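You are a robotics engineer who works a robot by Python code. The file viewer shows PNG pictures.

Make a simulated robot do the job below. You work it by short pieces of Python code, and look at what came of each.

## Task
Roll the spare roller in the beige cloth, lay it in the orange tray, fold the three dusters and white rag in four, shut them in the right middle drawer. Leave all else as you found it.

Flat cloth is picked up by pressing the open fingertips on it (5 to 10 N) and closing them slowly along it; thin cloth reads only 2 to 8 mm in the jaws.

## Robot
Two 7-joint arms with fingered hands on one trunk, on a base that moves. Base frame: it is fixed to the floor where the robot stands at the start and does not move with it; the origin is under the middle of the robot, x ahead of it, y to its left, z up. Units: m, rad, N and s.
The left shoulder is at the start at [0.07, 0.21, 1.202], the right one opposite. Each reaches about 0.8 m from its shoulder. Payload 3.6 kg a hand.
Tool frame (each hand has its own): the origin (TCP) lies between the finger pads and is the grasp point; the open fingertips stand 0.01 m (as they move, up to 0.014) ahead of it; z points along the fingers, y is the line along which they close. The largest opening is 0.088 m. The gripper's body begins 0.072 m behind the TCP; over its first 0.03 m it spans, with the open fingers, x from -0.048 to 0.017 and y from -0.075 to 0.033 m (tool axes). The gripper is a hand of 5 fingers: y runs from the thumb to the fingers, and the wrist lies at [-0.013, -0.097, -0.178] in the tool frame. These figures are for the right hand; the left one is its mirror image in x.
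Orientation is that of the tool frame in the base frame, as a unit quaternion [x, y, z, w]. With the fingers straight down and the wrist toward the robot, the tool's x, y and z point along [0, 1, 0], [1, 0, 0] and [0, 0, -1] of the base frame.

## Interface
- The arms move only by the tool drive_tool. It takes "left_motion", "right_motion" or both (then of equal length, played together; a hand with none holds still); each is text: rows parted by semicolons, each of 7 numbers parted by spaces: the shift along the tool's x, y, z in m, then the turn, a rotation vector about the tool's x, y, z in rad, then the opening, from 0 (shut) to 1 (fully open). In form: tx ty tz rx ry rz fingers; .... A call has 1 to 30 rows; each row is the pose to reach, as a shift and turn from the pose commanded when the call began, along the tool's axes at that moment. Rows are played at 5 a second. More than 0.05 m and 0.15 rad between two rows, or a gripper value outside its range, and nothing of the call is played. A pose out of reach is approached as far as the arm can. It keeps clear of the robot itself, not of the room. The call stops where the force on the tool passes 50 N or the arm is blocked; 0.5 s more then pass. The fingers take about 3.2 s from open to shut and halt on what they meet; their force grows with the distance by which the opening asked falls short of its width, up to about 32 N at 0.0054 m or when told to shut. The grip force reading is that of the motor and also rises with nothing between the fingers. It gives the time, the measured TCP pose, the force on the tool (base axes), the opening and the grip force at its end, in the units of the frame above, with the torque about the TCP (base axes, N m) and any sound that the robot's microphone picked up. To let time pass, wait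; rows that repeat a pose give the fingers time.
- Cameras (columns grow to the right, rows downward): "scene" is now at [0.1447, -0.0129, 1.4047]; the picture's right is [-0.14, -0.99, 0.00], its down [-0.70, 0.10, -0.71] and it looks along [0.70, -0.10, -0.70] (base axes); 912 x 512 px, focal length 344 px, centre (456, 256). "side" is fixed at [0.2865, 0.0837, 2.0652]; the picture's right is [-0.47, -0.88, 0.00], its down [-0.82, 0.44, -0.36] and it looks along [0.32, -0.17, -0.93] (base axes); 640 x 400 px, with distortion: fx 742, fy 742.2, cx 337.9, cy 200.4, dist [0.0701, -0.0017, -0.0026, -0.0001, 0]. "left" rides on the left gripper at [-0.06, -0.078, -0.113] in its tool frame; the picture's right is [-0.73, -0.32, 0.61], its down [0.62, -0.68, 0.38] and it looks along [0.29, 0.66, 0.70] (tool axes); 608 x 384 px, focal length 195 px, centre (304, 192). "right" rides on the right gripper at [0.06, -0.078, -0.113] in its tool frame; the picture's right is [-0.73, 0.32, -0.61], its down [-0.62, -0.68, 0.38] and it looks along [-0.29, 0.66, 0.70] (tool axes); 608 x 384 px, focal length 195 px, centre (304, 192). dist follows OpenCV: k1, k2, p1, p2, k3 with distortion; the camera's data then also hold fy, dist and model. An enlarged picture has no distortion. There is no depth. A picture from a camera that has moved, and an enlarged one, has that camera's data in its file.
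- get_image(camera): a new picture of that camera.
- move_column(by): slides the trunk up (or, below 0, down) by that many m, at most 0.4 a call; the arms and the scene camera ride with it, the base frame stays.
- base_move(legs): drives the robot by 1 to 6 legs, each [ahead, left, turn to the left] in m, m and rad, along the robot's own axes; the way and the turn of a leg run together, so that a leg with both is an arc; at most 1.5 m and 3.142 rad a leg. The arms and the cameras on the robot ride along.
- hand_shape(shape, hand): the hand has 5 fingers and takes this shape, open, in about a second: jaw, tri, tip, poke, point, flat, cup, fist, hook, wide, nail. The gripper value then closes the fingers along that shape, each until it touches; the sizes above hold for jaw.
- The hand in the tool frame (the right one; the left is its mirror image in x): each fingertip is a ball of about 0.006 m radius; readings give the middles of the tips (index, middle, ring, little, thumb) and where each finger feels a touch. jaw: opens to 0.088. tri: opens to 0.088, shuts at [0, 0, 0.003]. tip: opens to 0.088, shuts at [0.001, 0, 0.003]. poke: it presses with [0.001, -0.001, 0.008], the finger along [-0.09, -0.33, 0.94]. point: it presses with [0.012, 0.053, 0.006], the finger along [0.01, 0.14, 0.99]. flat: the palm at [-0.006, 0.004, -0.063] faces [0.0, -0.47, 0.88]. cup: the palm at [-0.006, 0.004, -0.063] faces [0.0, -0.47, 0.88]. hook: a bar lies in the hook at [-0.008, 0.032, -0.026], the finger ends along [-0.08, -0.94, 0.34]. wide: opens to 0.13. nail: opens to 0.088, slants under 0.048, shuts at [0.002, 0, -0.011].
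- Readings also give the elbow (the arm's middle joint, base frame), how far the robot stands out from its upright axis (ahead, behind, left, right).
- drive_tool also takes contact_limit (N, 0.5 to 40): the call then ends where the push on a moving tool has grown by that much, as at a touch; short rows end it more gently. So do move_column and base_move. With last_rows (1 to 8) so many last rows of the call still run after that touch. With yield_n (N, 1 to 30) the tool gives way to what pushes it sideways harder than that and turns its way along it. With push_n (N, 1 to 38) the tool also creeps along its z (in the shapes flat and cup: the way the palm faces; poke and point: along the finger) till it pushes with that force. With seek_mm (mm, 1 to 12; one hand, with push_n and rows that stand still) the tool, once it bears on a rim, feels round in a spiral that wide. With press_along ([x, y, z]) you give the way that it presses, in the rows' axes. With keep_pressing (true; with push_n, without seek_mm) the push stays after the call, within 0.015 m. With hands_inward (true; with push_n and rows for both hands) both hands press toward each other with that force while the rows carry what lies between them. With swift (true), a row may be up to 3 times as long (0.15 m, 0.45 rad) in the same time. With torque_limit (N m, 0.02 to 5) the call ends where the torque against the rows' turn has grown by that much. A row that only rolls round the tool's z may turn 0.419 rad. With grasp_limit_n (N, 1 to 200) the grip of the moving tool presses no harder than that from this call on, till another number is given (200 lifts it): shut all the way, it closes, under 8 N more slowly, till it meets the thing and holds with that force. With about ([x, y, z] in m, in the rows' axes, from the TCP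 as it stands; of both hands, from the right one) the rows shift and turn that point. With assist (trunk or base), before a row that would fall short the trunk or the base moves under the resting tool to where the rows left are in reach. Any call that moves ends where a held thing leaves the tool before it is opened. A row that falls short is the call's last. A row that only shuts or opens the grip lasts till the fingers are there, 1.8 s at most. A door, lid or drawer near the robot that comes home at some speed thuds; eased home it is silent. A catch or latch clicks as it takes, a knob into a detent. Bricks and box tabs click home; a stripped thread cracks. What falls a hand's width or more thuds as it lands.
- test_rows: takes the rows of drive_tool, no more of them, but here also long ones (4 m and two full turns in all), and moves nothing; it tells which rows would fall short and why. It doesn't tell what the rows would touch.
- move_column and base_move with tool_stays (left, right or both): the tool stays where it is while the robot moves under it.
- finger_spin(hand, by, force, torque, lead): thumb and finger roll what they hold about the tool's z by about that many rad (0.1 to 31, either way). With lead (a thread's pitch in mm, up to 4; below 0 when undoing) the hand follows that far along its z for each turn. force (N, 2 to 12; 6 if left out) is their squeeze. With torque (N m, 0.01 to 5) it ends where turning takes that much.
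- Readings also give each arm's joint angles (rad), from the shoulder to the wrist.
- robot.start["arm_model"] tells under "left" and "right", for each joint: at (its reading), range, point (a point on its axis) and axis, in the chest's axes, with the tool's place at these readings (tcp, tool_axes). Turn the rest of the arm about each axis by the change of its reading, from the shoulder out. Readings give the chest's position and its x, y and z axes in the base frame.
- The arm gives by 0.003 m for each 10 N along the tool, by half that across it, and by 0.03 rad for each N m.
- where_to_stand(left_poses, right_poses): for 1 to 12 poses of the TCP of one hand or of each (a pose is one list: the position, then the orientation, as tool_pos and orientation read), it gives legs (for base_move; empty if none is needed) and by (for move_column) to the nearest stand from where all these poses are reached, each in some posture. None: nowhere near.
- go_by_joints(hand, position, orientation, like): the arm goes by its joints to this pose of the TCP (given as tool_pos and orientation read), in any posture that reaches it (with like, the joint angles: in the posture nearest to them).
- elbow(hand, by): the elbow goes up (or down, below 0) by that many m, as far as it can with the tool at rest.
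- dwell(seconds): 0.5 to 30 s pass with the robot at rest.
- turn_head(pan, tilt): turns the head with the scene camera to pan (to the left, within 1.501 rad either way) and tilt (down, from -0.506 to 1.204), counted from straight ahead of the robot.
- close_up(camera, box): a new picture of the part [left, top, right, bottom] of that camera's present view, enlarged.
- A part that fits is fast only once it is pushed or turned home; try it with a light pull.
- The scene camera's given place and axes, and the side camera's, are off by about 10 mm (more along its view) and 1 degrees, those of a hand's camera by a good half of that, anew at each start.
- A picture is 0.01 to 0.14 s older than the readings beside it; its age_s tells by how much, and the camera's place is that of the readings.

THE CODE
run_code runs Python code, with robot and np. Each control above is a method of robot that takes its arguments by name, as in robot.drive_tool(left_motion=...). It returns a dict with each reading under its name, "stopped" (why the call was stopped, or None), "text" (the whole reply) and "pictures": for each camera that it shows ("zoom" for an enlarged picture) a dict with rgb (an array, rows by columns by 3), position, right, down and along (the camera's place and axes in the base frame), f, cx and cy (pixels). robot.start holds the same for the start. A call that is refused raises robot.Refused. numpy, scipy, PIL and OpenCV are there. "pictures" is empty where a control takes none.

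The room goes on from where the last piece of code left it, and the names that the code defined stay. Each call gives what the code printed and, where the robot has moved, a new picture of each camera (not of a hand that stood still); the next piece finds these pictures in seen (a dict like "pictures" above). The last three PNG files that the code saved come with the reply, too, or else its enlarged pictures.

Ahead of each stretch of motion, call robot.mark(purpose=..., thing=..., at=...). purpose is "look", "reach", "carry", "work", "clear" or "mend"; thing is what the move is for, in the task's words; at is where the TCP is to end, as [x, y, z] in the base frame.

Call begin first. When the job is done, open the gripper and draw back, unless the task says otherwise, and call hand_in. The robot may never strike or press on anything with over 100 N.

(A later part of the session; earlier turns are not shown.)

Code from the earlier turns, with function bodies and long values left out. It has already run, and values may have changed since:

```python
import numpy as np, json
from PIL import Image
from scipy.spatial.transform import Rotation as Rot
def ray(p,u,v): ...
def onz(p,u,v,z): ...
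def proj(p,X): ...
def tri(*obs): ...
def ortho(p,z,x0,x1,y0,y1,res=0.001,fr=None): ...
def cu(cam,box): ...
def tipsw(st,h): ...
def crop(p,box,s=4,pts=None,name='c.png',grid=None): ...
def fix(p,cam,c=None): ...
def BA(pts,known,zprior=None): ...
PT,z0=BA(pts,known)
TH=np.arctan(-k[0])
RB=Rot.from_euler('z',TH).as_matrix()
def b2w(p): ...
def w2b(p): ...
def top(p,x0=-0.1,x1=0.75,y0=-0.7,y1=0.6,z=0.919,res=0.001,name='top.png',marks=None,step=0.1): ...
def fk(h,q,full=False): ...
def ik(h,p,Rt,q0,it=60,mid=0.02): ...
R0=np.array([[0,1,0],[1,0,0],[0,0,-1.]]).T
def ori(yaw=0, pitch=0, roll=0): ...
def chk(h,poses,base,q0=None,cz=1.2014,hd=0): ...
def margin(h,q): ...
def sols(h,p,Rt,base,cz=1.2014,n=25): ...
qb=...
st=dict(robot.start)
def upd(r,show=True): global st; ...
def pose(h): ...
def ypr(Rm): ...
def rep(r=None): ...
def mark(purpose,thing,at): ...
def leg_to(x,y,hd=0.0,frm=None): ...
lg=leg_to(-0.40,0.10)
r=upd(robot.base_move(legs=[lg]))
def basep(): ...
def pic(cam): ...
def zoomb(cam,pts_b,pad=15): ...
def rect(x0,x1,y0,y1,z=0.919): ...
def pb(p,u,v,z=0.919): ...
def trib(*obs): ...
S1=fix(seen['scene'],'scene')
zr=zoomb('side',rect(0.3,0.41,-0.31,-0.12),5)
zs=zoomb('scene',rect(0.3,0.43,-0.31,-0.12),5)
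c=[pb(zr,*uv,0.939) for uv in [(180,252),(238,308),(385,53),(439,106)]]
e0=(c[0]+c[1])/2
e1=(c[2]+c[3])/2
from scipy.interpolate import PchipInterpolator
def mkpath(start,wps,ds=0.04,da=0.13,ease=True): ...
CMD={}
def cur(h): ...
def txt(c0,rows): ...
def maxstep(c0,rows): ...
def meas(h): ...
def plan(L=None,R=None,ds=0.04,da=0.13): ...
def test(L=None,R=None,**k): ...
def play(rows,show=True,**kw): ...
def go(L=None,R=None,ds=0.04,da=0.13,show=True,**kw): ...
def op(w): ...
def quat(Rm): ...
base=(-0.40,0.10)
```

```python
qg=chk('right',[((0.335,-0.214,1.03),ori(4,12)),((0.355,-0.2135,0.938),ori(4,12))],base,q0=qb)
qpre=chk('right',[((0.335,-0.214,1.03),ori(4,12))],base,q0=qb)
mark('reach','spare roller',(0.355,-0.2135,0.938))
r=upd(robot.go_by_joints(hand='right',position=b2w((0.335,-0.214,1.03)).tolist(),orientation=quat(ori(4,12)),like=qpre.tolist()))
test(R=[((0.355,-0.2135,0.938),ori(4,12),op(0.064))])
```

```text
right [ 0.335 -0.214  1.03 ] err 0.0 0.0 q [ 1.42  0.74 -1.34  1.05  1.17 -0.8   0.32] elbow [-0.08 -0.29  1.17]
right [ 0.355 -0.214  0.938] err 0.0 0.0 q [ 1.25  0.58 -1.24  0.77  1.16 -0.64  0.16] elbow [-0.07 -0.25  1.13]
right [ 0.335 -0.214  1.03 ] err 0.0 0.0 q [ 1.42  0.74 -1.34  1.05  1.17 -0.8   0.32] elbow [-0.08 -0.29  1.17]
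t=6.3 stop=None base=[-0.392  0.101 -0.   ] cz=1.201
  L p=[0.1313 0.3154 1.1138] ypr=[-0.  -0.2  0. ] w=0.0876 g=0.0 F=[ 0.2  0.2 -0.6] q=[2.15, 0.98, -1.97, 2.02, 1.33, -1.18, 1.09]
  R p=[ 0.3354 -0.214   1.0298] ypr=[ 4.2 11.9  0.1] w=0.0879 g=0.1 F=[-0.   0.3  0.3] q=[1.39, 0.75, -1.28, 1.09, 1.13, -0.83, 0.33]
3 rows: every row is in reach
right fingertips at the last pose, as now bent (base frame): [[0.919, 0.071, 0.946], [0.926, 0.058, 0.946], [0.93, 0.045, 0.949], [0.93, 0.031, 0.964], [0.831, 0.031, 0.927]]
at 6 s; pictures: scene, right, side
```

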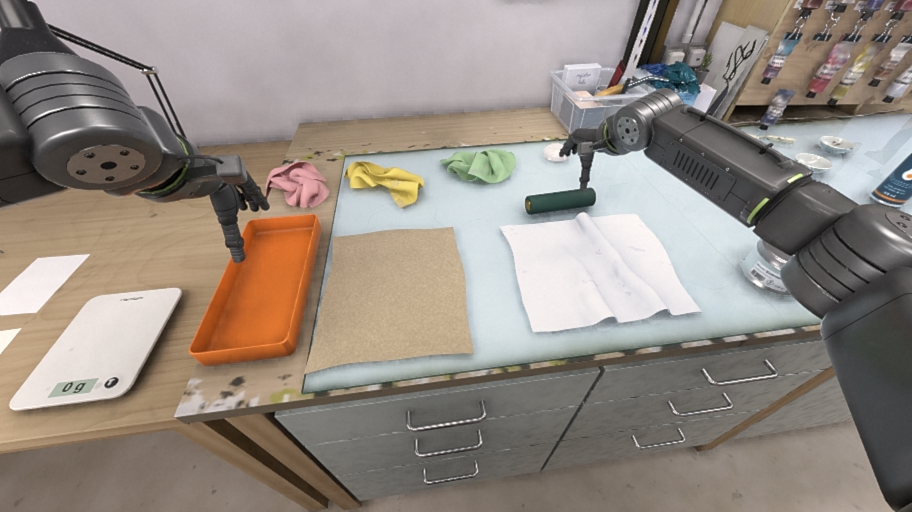

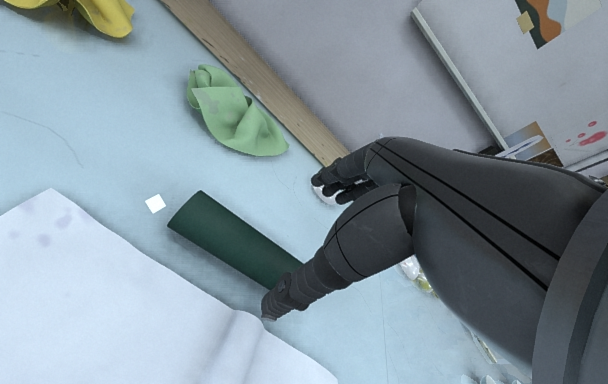

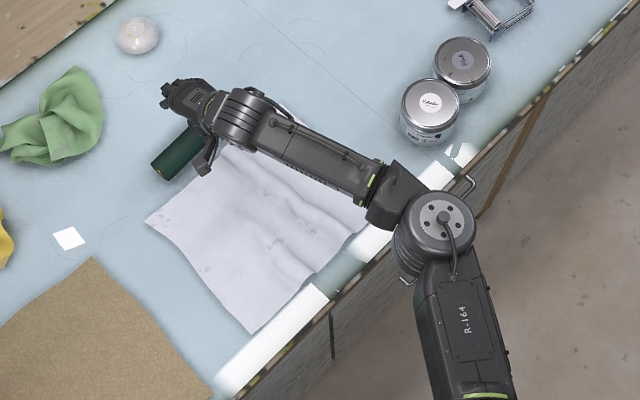

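```python
CMD['right']=(None,None,1.0); CMD['left']=(None,None,1.0)
Rg=ori(4,12)
r=go(R=[((0.352,-0.2135,0.965),Rg,op(0.068),3),((0.355,-0.2125,0.939),Rg,op(0.060),3),((0.355,-0.2125,0.939),Rg,op(0.036),1)],grasp_limit_n=15)
print(st['right_fingertips'])
```

```text
t=9.4 stop=None base=[-0.391  0.101 -0.   ] cz=1.201
  L p=[0.1314 0.3156 1.1138] ypr=[-0.  -0.2  0. ] w=0.0876 g=0.1 F=[ 0.2 -0.6 -0.3] q=[2.15, 0.98, -1.97, 2.02, 1.33, -1.18, 1.09]
  R p=[ 0.3553 -0.2124  0.939 ] ypr=[ 3.7 12.2  0. ] w=0.0350 g=2.0 F=[-0.7 -0.1  1. ] q=[1.26, 0.61, -1.26, 0.84, 1.13, -0.64, 0.22]
  | right_touch: [[0.0047, 0.0195, 0.0034], [-0.0092, 0.0184, 0.0014], [-0.023, 0.0193, -0.0013], -, [0.0007, -0.022, 0.0022]] | right joints allow a turn about the tool's z of: [1.222, 0.0]
[[0.0051, 0.023, 0.0037], [-0.0092, 0.0225, 0.0041], [-0.0229, 0.0242, -0.0007], [-0.0356, 0.0226, -0.0098], [0.0015, -0.0263, 0.0033]]
at 9 s; pictures: scene, right, side
```

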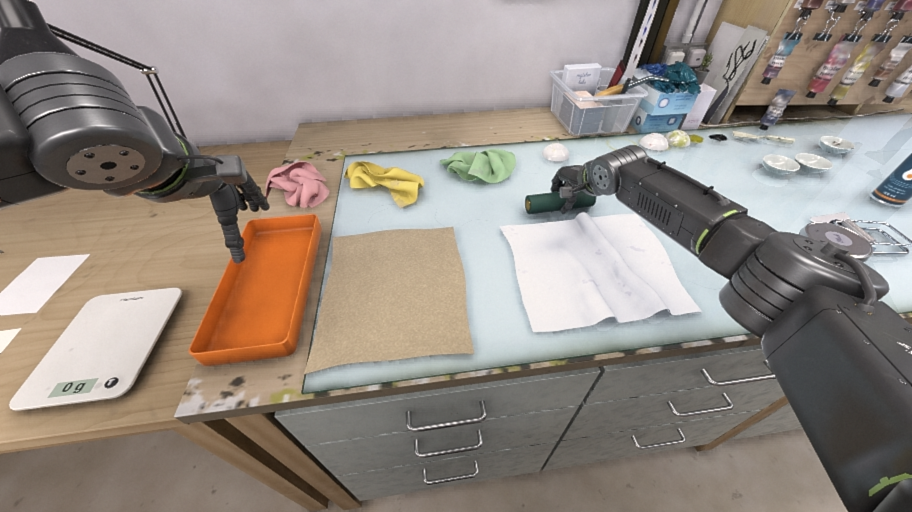

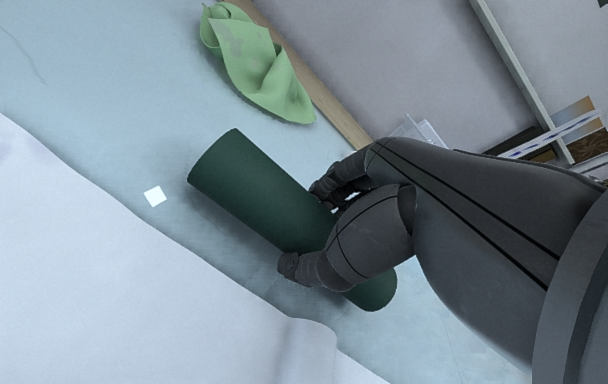

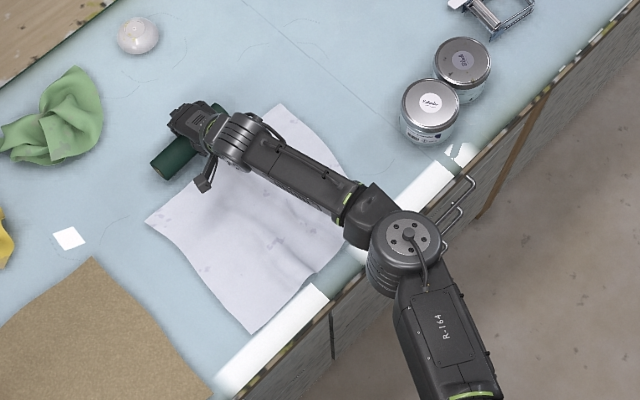

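```python
p0,Rg,_=meas('right')
r=go(R=[(p0,Rg,op(0.02),1)],grasp_limit_n=12)
print(st['right_fingertips'])
Rp=ori(0,10)
wp=[(p0+[-0.004,0.003,0.035],Rg,op(0.02),2),((0.27,-0.05,1.01),ori(2,11),op(0.02)),((0.158,0.145,0.985),Rp,op(0.02)),((0.150,0.160,0.955),Rp,op(0.02),2)]
test(R=wp)
```

```text
t=10.3 stop=None base=[-0.391  0.101 -0.   ] cz=1.201
  L p=[0.1315 0.3156 1.1137] ypr=[-0.  -0.2  0. ] w=0.0876 g=0.0 F=[ 0.2 -0.3 -0.3] q=[2.15, 0.98, -1.97, 2.02, 1.33, -1.18, 1.09]
  R p=[ 0.3554 -0.2126  0.9388] ypr=[ 3.8 12.1 -0. ] w=0.0344 g=12.0 F=[-0.7 -0.1  0.7] q=[1.26, 0.61, -1.26, 0.84, 1.13, -0.64, 0.22]
  | left_mean force: [0.39, -0.35, -0.21] | right_mean force: [-0.72, -0.19, 1.01] | right_touch: [[0.0046, 0.0188, 0.0024], [-0.0091, 0.0189, 0.0032], [-0.0225, 0.0191, -0.0007], [-0.0367, 0.0181, -0.0081], [0.0003, -0.0219, 0.0016]] | right joints allow a turn about the tool's z of: [1.222, 0.0]
[[0.0042, 0.0236, 0.0028], [-0.01, 0.0223, 0.0031], [-0.023, 0.0239, 0.0002], [-0.0356, 0.0226, -0.0098], [0.0007, -0.0248, 0.003]]
15 rows: every row is in reach
right fingertips at the last pose, as now bent (base frame): [[0.59, 0.356, 0.956], [0.594, 0.342, 0.956], [0.598, 0.329, 0.959], [0.599, 0.316, 0.969], [0.546, 0.337, 0.948]]
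at 10 s; pictures: scene, side
```

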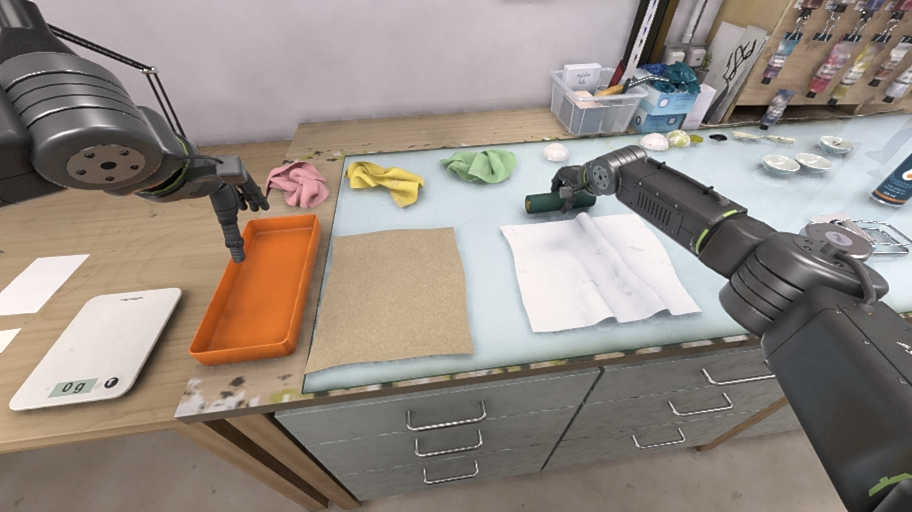

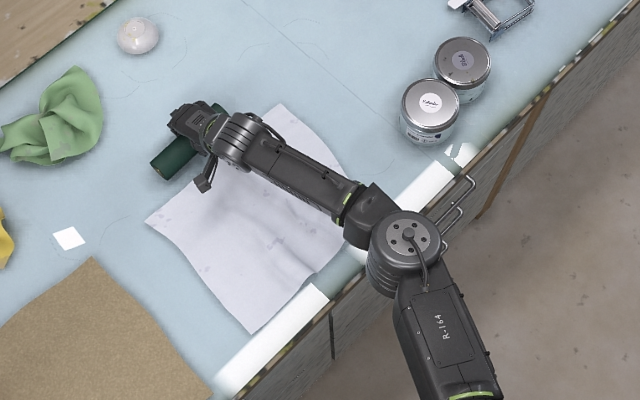

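```python
mark('carry','spare roller',(0.16,0.16,0.941))
wp=[(p0+[-0.004,0.003,0.035],Rg,op(0.02),2),((0.27,-0.05,1.01),ori(2,11),op(0.02)),((0.168,0.145,0.985),Rp,op(0.02)),((0.160,0.161,0.951),Rp,op(0.02),3)]
r=go(R=wp)
r=go(R=[((0.160,0.161,0.938),Rp,op(0.02),3)],contact_limit=3)
```

```text
t=14.8 stop=None base=[-0.391  0.102 -0.   ] cz=1.202
  L p=[0.1315 0.3167 1.1135] ypr=[-0.  -0.2  0. ] w=0.0876 g=0.1 F=[ 0.6  0.  -1.1] q=[2.15, 0.98, -1.97, 2.02, 1.33, -1.18, 1.09]
  R p=[0.1597 0.1614 0.9518] ypr=[ 0.2 10.  -0.2] w=0.0342 g=11.9 F=[-0.2  0.5 -1.6] q=[1.63, 0.14, -1.92, 1.66, 0.74, -1.29, 1.78]
  | right_touch: [[0.005, 0.019, 0.0028], [-0.0091, 0.0186, 0.0014], [-0.0234, 0.0193, -0.0007], [-0.0356, 0.0186, -0.008], [0.0003, -0.0222, 0.0015]] | right joints allow a turn about the tool's z of: [1.047, -1.047]
t=16.4 stop=stopped in row 3 (right hand): the force on the tool changed by as much as was asked; the commanded pose now lies on the row's line, as far along as the tool got base=[-0.391  0.102 -0.   ] cz=1.202
  L p=[0.1316 0.3167 1.1134] ypr=[-0.  -0.2  0. ] w=0.0876 g=0.0 F=[ 0.9  0.2 -0.5] q=[2.15, 0.98, -1.97, 2.02, 1.33, -1.18, 1.09]
  R p=[0.1601 0.1606 0.9395] ypr=[-0.4 10.1  0.3] w=0.0344 g=12.0 F=[-0.8 -0.4 -1. ] q=[1.6, 0.14, -1.93, 1.64, 0.71, -1.28, 1.8]
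  | right_touch: [[0.005, 0.0188, 0.002], [-0.0085, 0.0193, 0.0019], [-0.0226, 0.0188, -0.0007], [-0.0354, 0.0176, -0.0073], [0.0, -0.0219, 0.0019]] | right joints allow a turn about the tool's z of: [1.047, -1.047] | stopped in row 3 (right hand): the force on the tool changed by as much as was asked; the commanded pose now lies on the row's line, as far along as the tool got
at 16 s; pictures: scene, right, side
```

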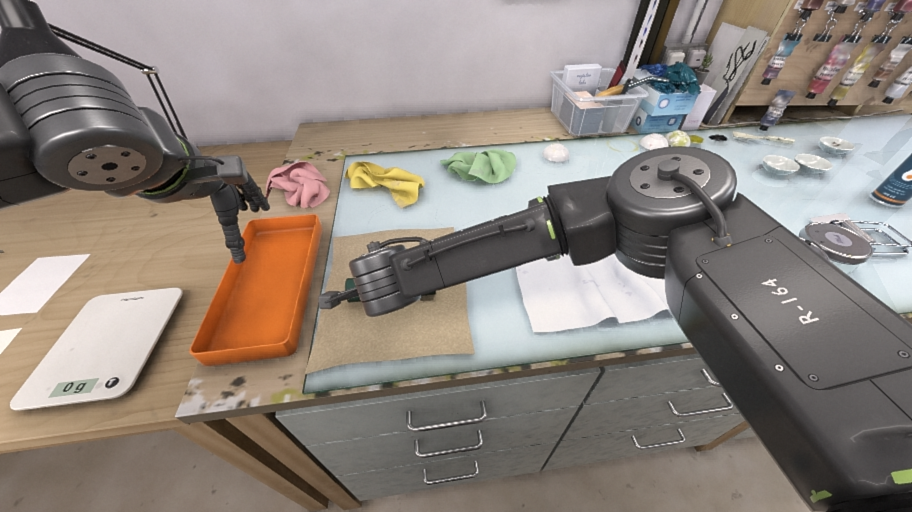

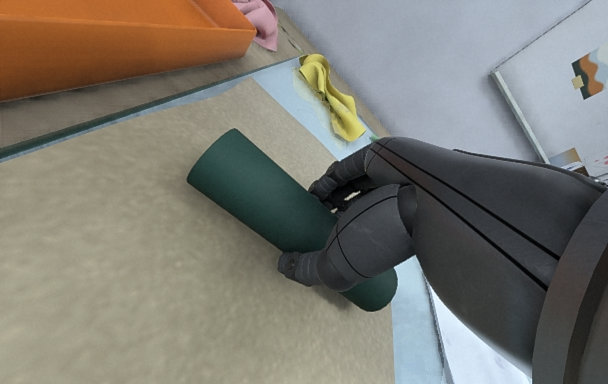

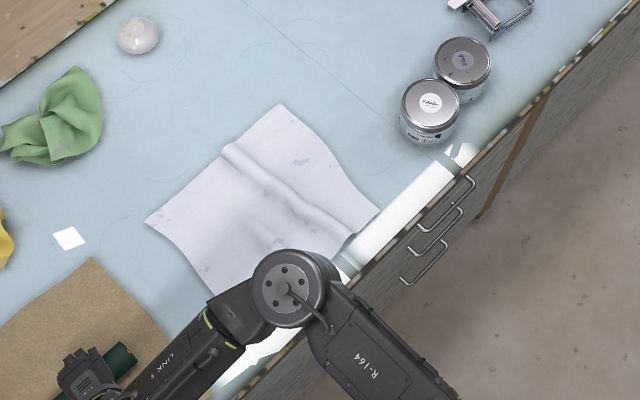

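```python
pL,RL,_=meas('left'); pR,RR,_=meas('right')
oL,oR=ori(-20,0),ori(20,0)
cL=np.array([0.058,0.256,0.938]); cR=np.array([0.056,0.070,0.938])
WL=[(pL,RL,1.0,1),(pL+[-0.005,0.005,-0.01],RL,0.85,3),((0.075,0.285,1.02),ori(-12,0),op(0.05),5),(cL,oL,op(0.036),5)]
WR=[(pR,RR,op(0.056),1),(pR+[-0.004,-0.002,0.05],RR,op(0.056),3),((0.085,0.09,0.99),ori(12,4),op(0.042),5),(cR,oR,op(0.036),5)]
test(WL,WR)
```

```text
14 rows: every row is in reach
left fingertips at the last pose, as now bent (base frame): [[0.501, 0.4, 0.937], [0.503, 0.414, 0.936], [0.504, 0.428, 0.939], [0.502, 0.441, 0.955], [0.403, 0.41, 0.938]]
right fingertips at the last pose, as now bent (base frame): [[0.521, 0.248, 0.935], [0.53, 0.237, 0.935], [0.539, 0.226, 0.938], [0.546, 0.215, 0.948], [0.486, 0.215, 0.935]]
at 16 s; pictures: scene, side
```

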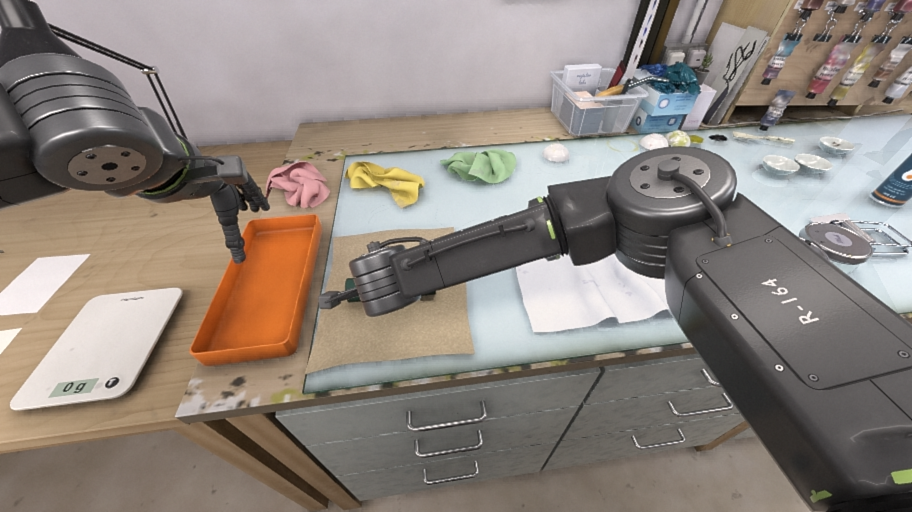

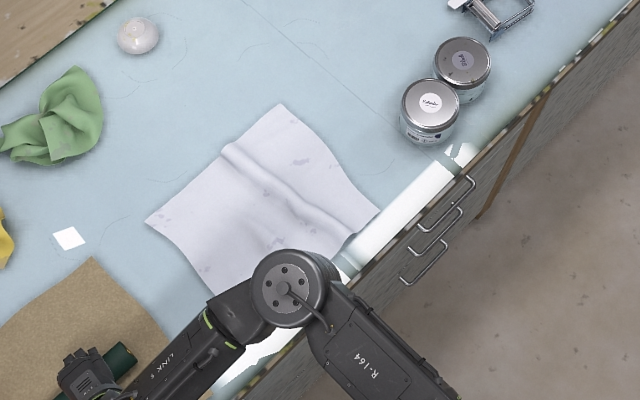

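```python
mark('reach','beige cloth',cR)
r=go(R=[WR[0]],grasp_limit_n=200,show=False)
r=go(WL[1:],WR[1:])
print(st['left_fingertips'],st['right_fingertips'])
```

```text
t=21.8 stop=None base=[-0.392  0.102 -0.   ] cz=1.201
  L p=[0.0577 0.2548 0.9386] ypr=[-19.7   0.1   0.2] w=0.0364 g=0.1 F=[-0.3  0.2 -0.3] q=[1.78, 0.97, -2.13, 2.27, 0.74, -0.92, 1.29]
  R p=[0.0565 0.0699 0.9381] ypr=[20.3 -0.3 -0.2] w=0.0364 g=0.0 F=[-0.2 -0.2  0.3] q=[1.82, 0.49, -2.14, 2.16, 0.77, -1.01, 1.65]
  | left joints allow a turn about the tool's z of: [0.524, -2.269] | right joints allow a turn about the tool's z of: [2.269, -0.698]
[[-0.0049, 0.0235, 0.0024], [0.0091, 0.0244, 0.0024], [0.0232, 0.0242, 0.0002], [0.0362, 0.0254, -0.0103], [0.0, -0.025, 0.0037]] [[0.0052, 0.0237, 0.0029], [-0.0091, 0.0237, 0.0027], [-0.0231, 0.025, -0.0001], [-0.0369, 0.0257, -0.0102], [-0.0003, -0.0242, 0.0019]]
at 22 s; pictures: scene, right, left, side
```

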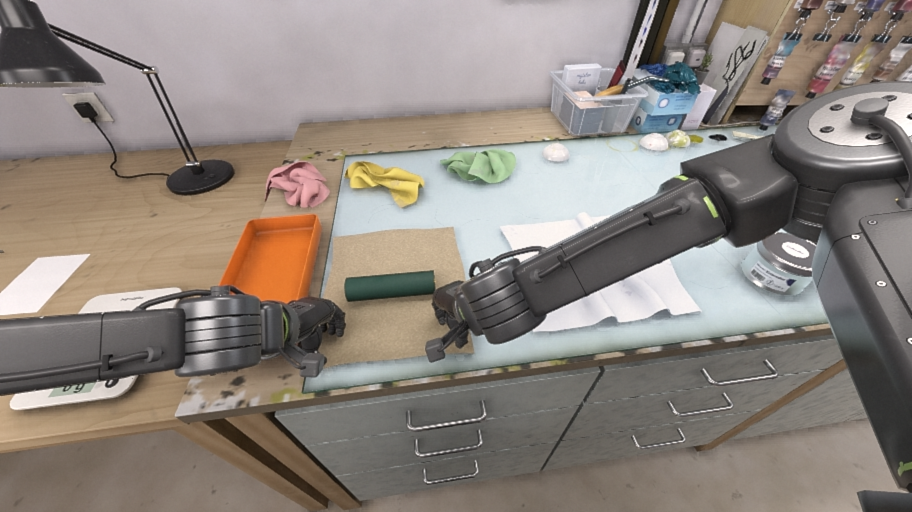

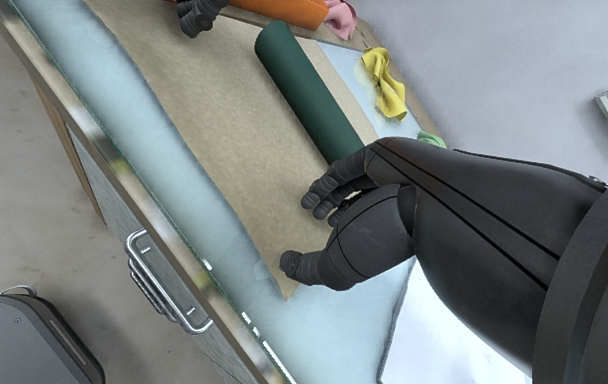

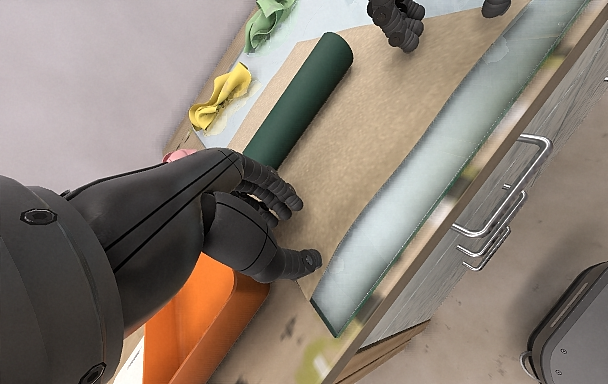

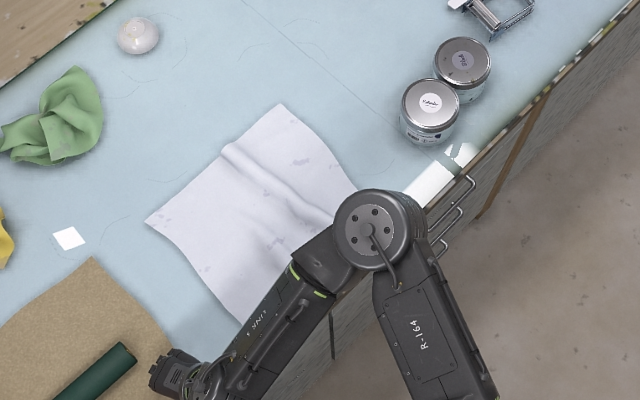

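```python
def tipsb(h):
    p,Rm=pose(h); return p+np.array(st[h+'_fingertips'])@Rm.T
def cat(ims,name='cat.png',ax=1):
    A=[np.array(i) if not isinstance(i,dict) else i['rgb'] for i in ims]
    if ax==1:
        H=max(a.shape[0] for a in A); A=[np.pad(a,((0,H-a.shape[0]),(0,4),(0,0))) for a in A]
    else:
        W=max(a.shape[1] for a in A); A=[np.pad(a,((0,4),(0,W-a.shape[1]),(0,0))) for a in A]
    Image.fromarray(np.concatenate(A,ax)).save(name)
mk=np.r_[tipsb('left'),tipsb('right')]
a=top(fix(seen['left'],'left'),-0.02,0.25,0,0.33,res=0.0005,name=None,marks=mk,step=0.05)
b=top(fix(seen['right'],'right'),-0.02,0.25,0,0.33,res=0.0005,name=None,marks=mk,step=0.05)
cat([a,b])
S2=fix(seen['scene'],'scene'); top(S2,0,0.36,0,0.33,z=0.94,res=0.0005,name='t2.png',step=0.05)
```

```text
at 22 s; pictures: cat.png, t2.png
```

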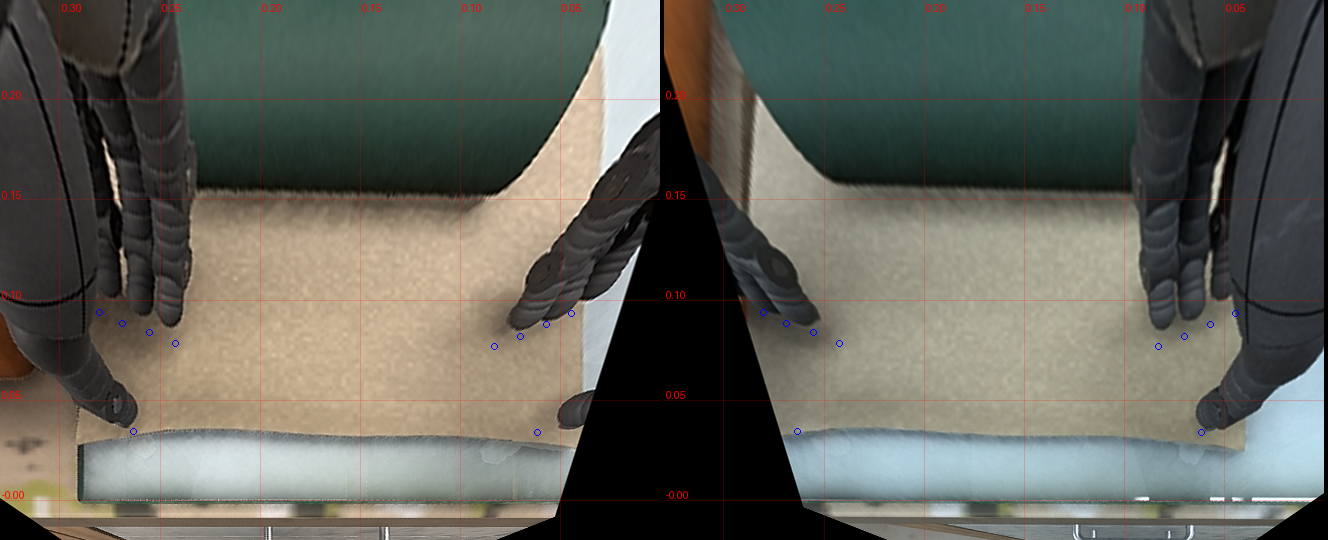

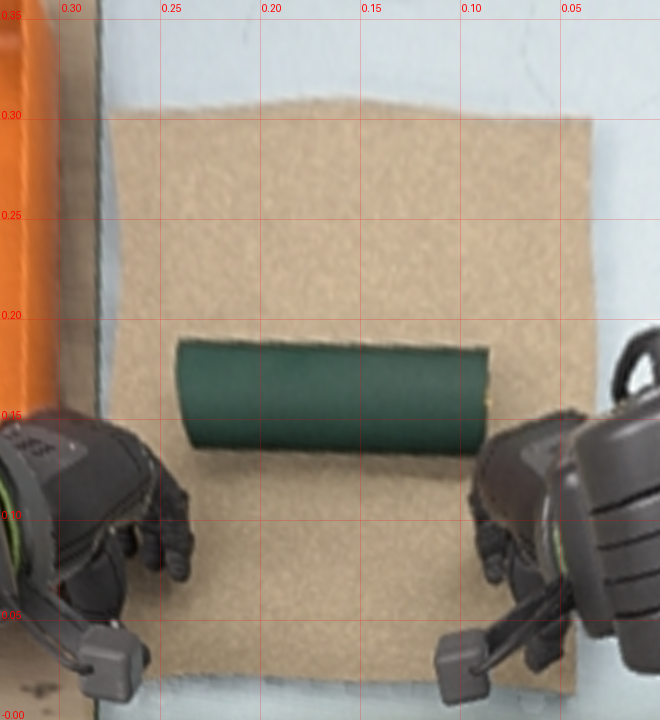

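```python
mark('reach','beige cloth',(0.06,0.07,0.927))
a=np.array([0.061,0.255,0.931]); b=np.array([0.059,0.070,0.931]); g=op(0.036)
r=play({'left':[(a,oL,g)]*6,'right':[(b,oR,g)]*6},push_n=6)
print(tipsb('left'),tipsb('right'))
```

```text
t=23.6 stop=None base=[-0.394  0.101 -0.   ] cz=1.201
  L p=[0.0607 0.2544 0.9302] ypr=[-20.3   0.2  -0.3] w=0.0364 g=0.0 F=[-0.1  0.3  7.2] q=[1.75, 0.97, -2.12, 2.24, 0.72, -0.88, 1.28]
  R p=[0.0592 0.0697 0.9301] ypr=[19.9 -0.1  0.1] w=0.0367 g=0.0 F=[-0.1  0.3  7.1] q=[1.79, 0.49, -2.14, 2.14, 0.74, -1.01, 1.66]
  | left_mean force: [-0.36, -0.02, 6.98] | right_mean force: [0.09, -0.03, 6.7] | left joints allow a turn about the tool's z of: [0.524, -2.269] | right joints allow a turn about the tool's z of: [2.269, -0.698]
[[0.0808 0.2413 0.9271]
 [0.0851 0.2552 0.9276]
 [0.0915 0.2678 0.9299]
 [0.0971 0.2796 0.9404]
 [0.037  0.2635 0.9288]] [[0.0798 0.0827 0.9272]
 [0.0846 0.0692 0.9274]
 [0.0906 0.0565 0.9301]
 [0.096  0.0438 0.9402]
 [0.0363 0.062  0.9267]]
at 24 s; pictures: scene, right, left, side
```

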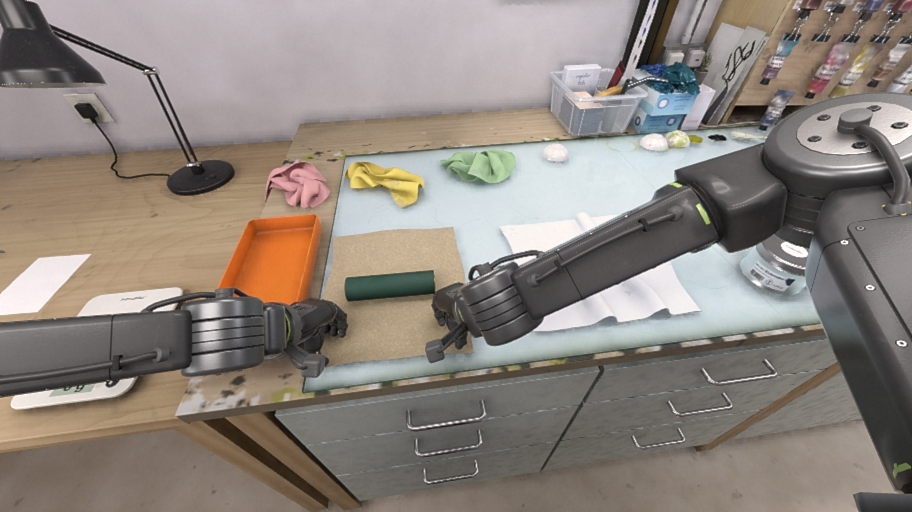

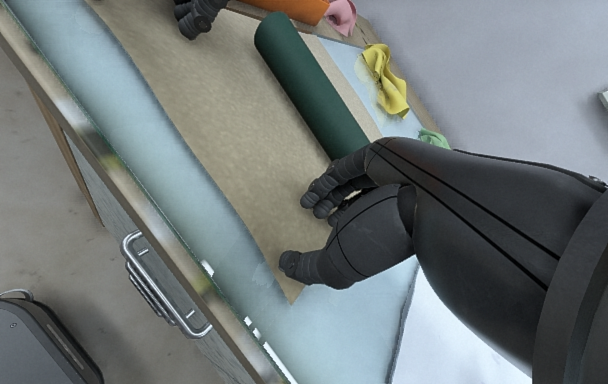

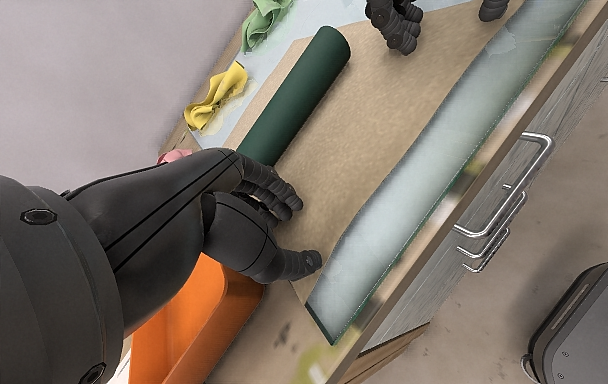

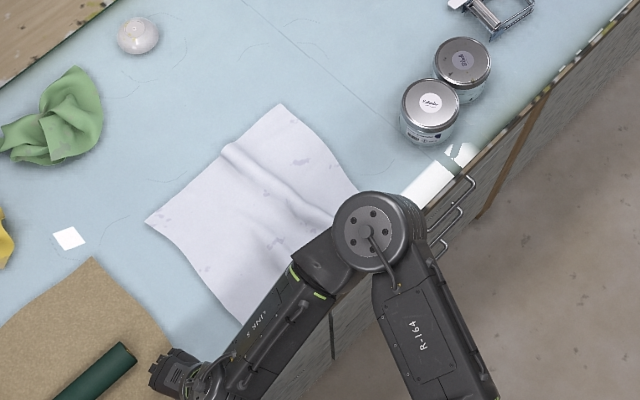

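```python
def closing(hs,w0,n=8,push=6,**kw):
    rows={}
    for h in hs:
        p,Rm,_=meas(h); rows[h]=[(p,Rm,op(w0*(1-(i+1)/n))) for i in range(n)]+[(p,Rm,0)]
    return play(rows,push_n=push,**kw)
r=closing(['left','right'],0.036)
def hz(h,name=None):
    box=[240,130,400,290] if h=='right' else [208,130,368,290]
    return fix(cu(h,box),h)
cat([hz('left'),hz('right')])
```

```text
t=24.8 stop=stopped in row 2 (left hand): the held thing left the tool; the commanded pose is now the measured one base=[-0.393  0.102  0.   ] cz=1.201
  L p=[0.0606 0.2548 0.9301] ypr=[-20.3   0.3  -0.4] w=0.0241 g=0.0 F=[-1.2  0.6  5.7] q=[1.75, 0.97, -2.12, 2.25, 0.71, -0.88, 1.29]
  R p=[0.0595 0.0692 0.9289] ypr=[19.9  0.3 -0. ] w=0.0123 g=15.9 F=[ 0.4 -0.1  1. ] q=[1.79, 0.49, -2.14, 2.14, 0.73, -1.01, 1.66]
  | left_mean force: [-0.16, -0.07, 0.73] | right_mean force: [0.08, 0.26, 2.36] | left joints allow a turn about the tool's z of: [0.524, -2.269] | right joints allow a turn about the tool's z of: [2.269, -0.698] | stopped in row 2 (left hand): the held thing left the tool; the commanded pose is now the measured one
at 25 s; pictures: scene, right, left, side, cat.png
```

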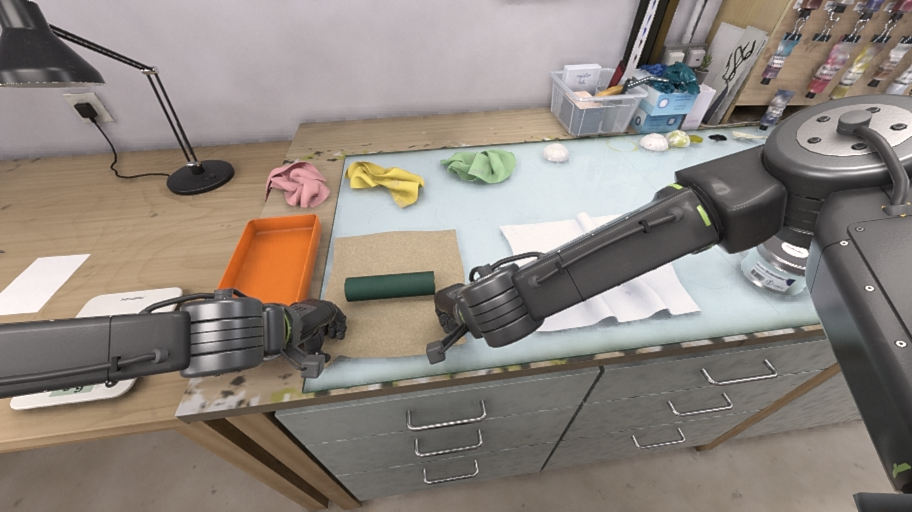

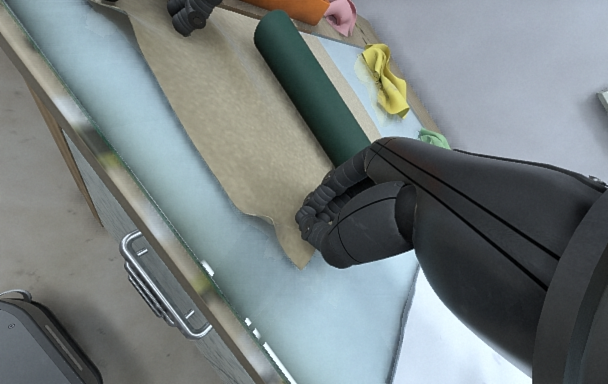

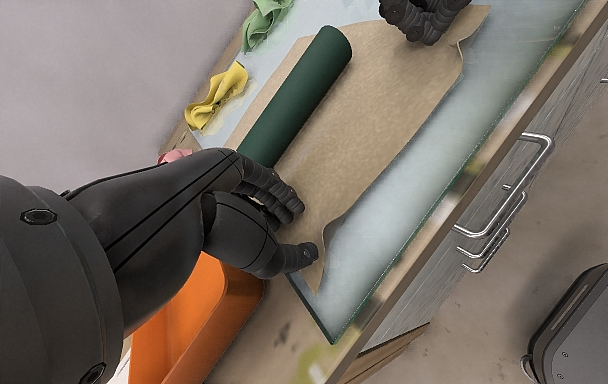

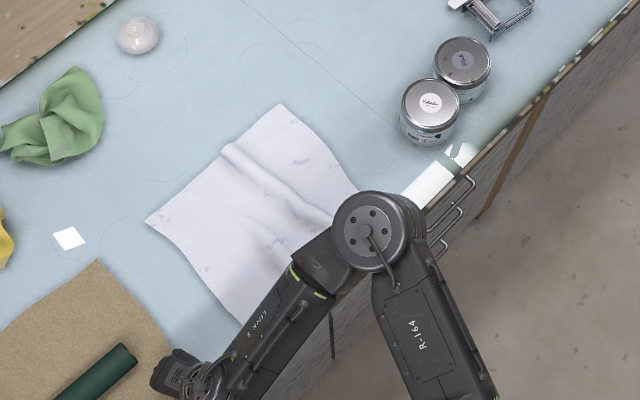

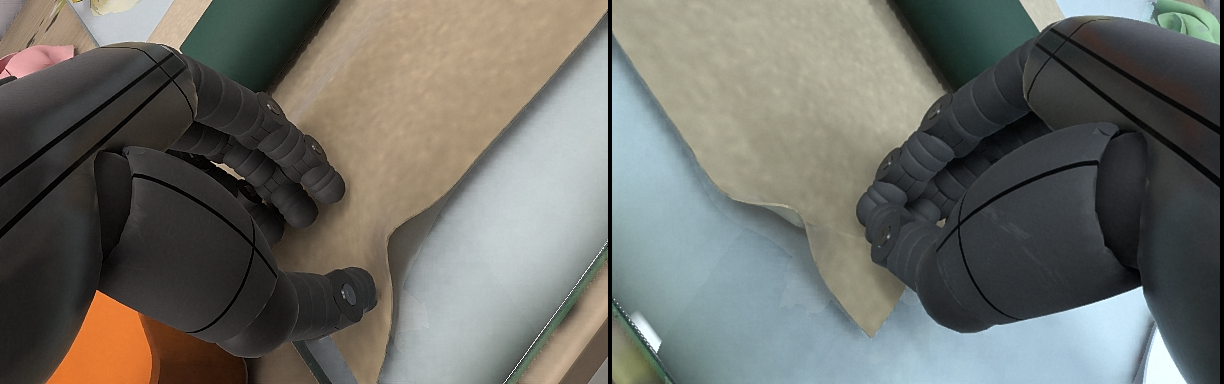

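```python
print(r['text'])
print(tipsb('left'),tipsb('right'))
a=zoomb('left',rect(0.02,0.11,0.02,0.11),8); b=zoomb('right',rect(0.02,0.11,0.22,0.3),8)
cat([a,b])
mk=np.r_[tipsb('left'),tipsb('right')]
a=top(pic('left'),-0.02,0.25,0,0.33,res=0.0005,name=None,marks=mk,step=0.05,z=0.921)
b=top(pic('right'),-0.02,0.25,0,0.33,res=0.0005,name=None,marks=mk,step=0.05,z=0.921)
cat([a,b],'cat2.png')
```

```text
clock: 24.8
left_tool_pos: [0.4563, 0.4086, 0.9301]
left_orientation: [0.725, 0.688, -0.001, 0.004]
left_ft_force: [-1.3, 0.2, 5.7]
left_mean force: [-0.16, -0.07, 0.73]
left_wrist_torque: [-0.01, -0.07, -0.01]
left_width: 0.0241
left_gripper_force: 0.0
left_shape: jaw
left_fingertips: [[-0.0046, 0.0187, 0.0026], [0.0089, 0.0186, 0.0031], [0.0234, 0.0205, 0.0002], [0.0364, 0.0206, -0.0097], [0.0004, -0.0165, 0.0017]]
left_joint angles: [1.751, 0.972, -2.124, 2.25, 0.714, -0.885, 1.288]
left_elbow: [0.184, 0.634, 1.22]
right_tool_pos: [0.5103, 0.2311, 0.9289]
right_orientation: [0.445, 0.895, 0.002, 0.001]
right_ft_force: [0.4, 0.0, 1.0]
right_mean force: [0.08, 0.26, 2.36]
right_wrist_torque: [0.04, 0.03, 0.03]
right_width: 0.0123
right_gripper_force: 15.9
right_shape: jaw
right_fingertips: [[0.0049, 0.0075, 0.0011], [-0.0089, 0.0103, 0.0014], [-0.0241, 0.009, 0.0007], [-0.0364, 0.0112, -0.01], [0.0009, 0.0031, -0.0044]]
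right_joint angles: [1.789, 0.494, -2.138, 2.145, 0.73, -1.009, 1.665]
right_elbow: [0.498, -0.089, 1.247]
left joints allow a turn about the tool's z of: [0.524, -2.269]
right joints allow a turn about the tool's z of: [2.269, -0.698]
trunk travel left (down, up): [-0.736, 0.204]
robot x, y, heading: [0.0664, 0.1283, 0.299]
stands out: [0.51, 0.27, 0.52, 0.4]
chest position: [0.0688, 0.1277, 1.2008]
chest axes: [[0.955, 0.2968, -0.0021], [-0.2968, 0.955, -0.0004], [0.0019, 0.001, 1.0]]
head pan, tilt: [-0.136, 0.778]
stopped in row 2 (left hand): the held thing left the tool; the commanded pose is now the measured one
[[0.0766 0.244  0.9276]
 [0.0812 0.2567 0.927 ]
 [0.088  0.2696 0.9298]
 [0.0925 0.2819 0.9396]
 [0.0453 0.2608 0.9283]] [[0.0649 0.0764 0.9278]
 [0.0722 0.0644 0.9275]
 [0.0762 0.0496 0.9282]
 [0.0824 0.0388 0.939 ]
 [0.0621 0.0711 0.9333]]
at 25 s; pictures: cat.png, cat2.png
```

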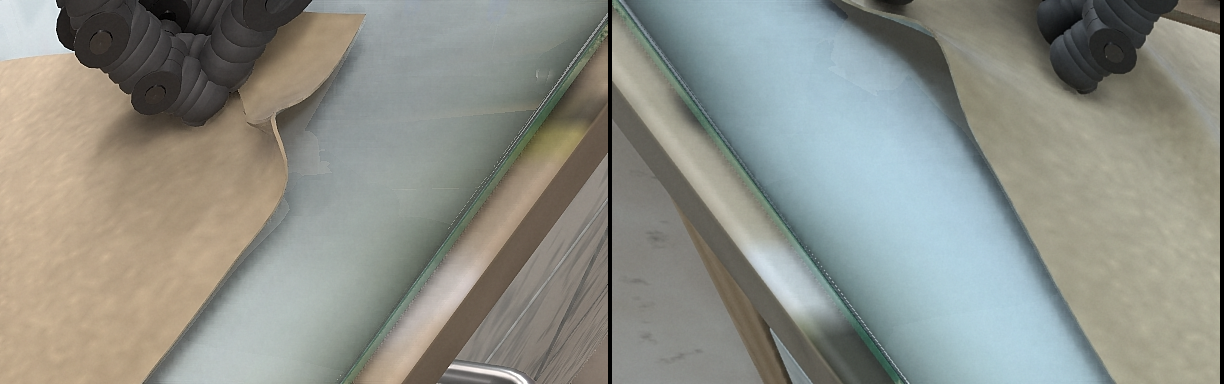

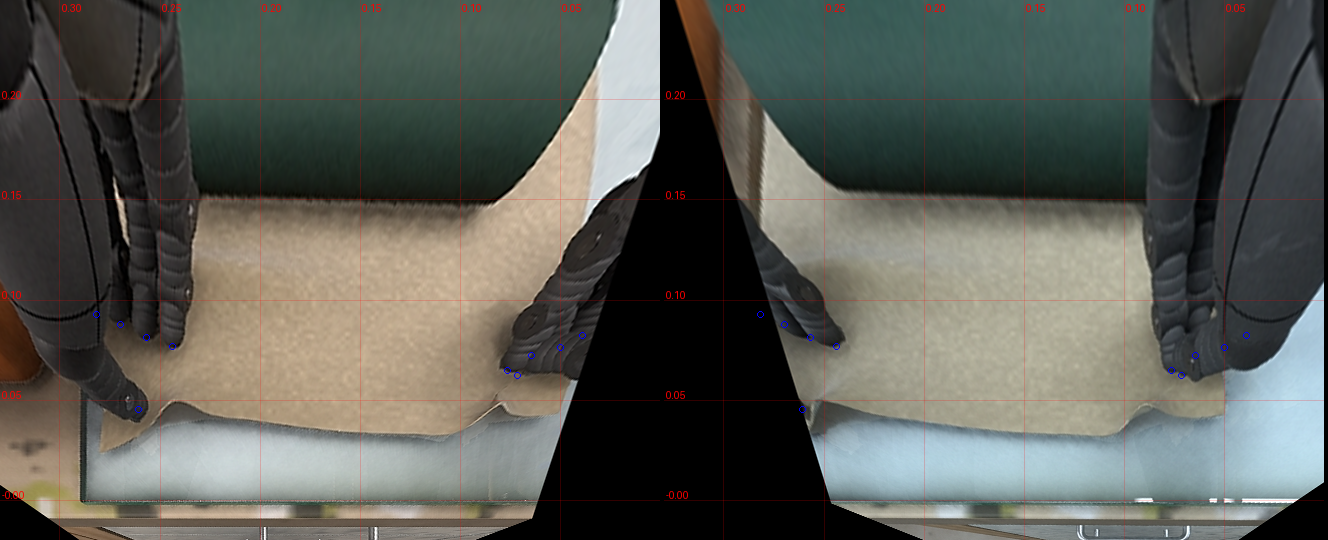

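```python
CMD['left']=(None,None,op(0.024)); CMD['right']=(None,None,op(0.012))
r=closing(['left'],0.024,n=6)
print(st['left_fingertips'],st['right_fingertips'])
a=zoomb('right',rect(0.02,0.11,0.22,0.3),8)
cat([hz('left'),a])
```

```text
t=27.0 stop=stopped in row 5 (left hand): the held thing left the tool; the commanded pose is now the measured one base=[-0.392  0.102 -0.   ] cz=1.201
  L p=[0.0606 0.2547 0.9287] ypr=[-20.3   0.3  -0.4] w=0.0064 g=28.9 F=[-0.3  0.5  2. ] q=[1.74, 0.97, -2.12, 2.25, 0.71, -0.89, 1.29]
  R p=[0.0595 0.0693 0.9302] ypr=[19.9  0.1  0.1] w=0.0059 g=0.2 F=[-0.2  0.1  2.7] q=[1.79, 0.5, -2.14, 2.15, 0.74, -1.01, 1.66]
  | left_mean force: [-0.02, 0.13, 4.21] | right_mean force: [0.25, 0.01, 3.33] | left joints allow a turn about the tool's z of: [0.524, -2.269] | stopped in row 5 (left hand): the held thing left the tool; the commanded pose is now the measured one
[[-0.0042, 0.0083, 0.0018], [0.0088, 0.0061, 0.0011], [0.0225, 0.0051, 0.0001], [0.0362, 0.0073, -0.0098], [0.0, 0.004, -0.0019]] [[0.0041, 0.0078, 0.0031], [-0.0097, 0.0096, 0.003], [-0.0236, 0.0038, -0.0002], [-0.0347, 0.0055, -0.0099], [-0.0009, -0.0063, 0.0015]]
at 27 s; pictures: scene, right, left, side, cat.png
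```

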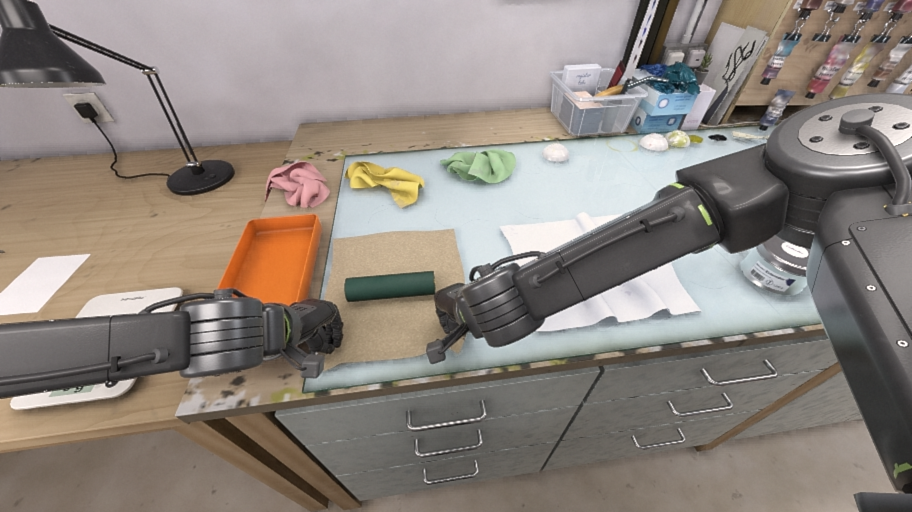

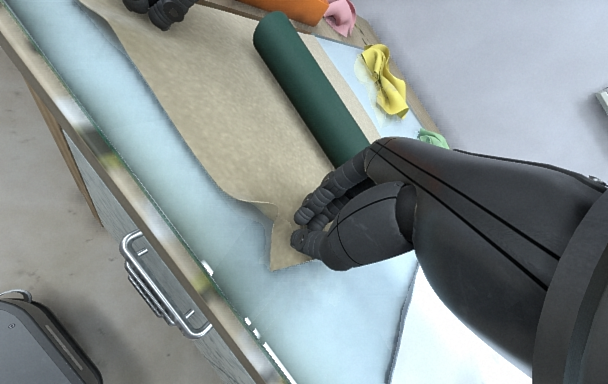

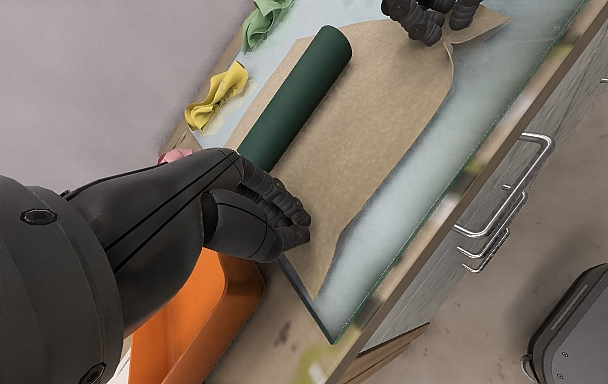

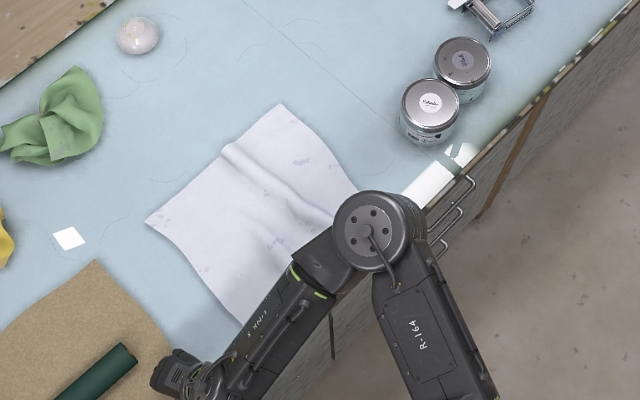

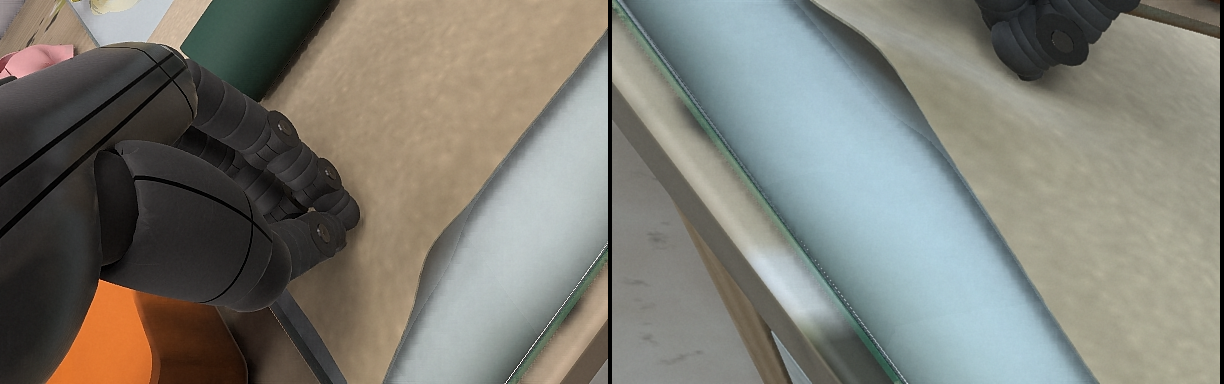

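```python
a=zoomb('left',rect(0.03,0.09,0.03,0.10),4); b=zoomb('right',rect(0.02,0.09,0.03,0.11),4)
cat([a,b])
mk=np.r_[tipsb('left'),tipsb('right')]
a=top(pic('left'),-0.02,0.25,0,0.33,res=0.0005,name=None,marks=mk,step=0.05,z=0.921)
b=top(pic('right'),-0.02,0.25,0,0.33,res=0.0005,name=None,marks=mk,step=0.05,z=0.921)
cat([a,b],'cat2.png')
z=zoomb('side',rect(0.47,0.63,-0.18,0.02),3); Image.fromarray(z['rgb']).resize((1280,794),Image.LANCZOS).save('g.png')
```

```text
at 28 s; pictures: cat.png, cat2.png, g.png
```

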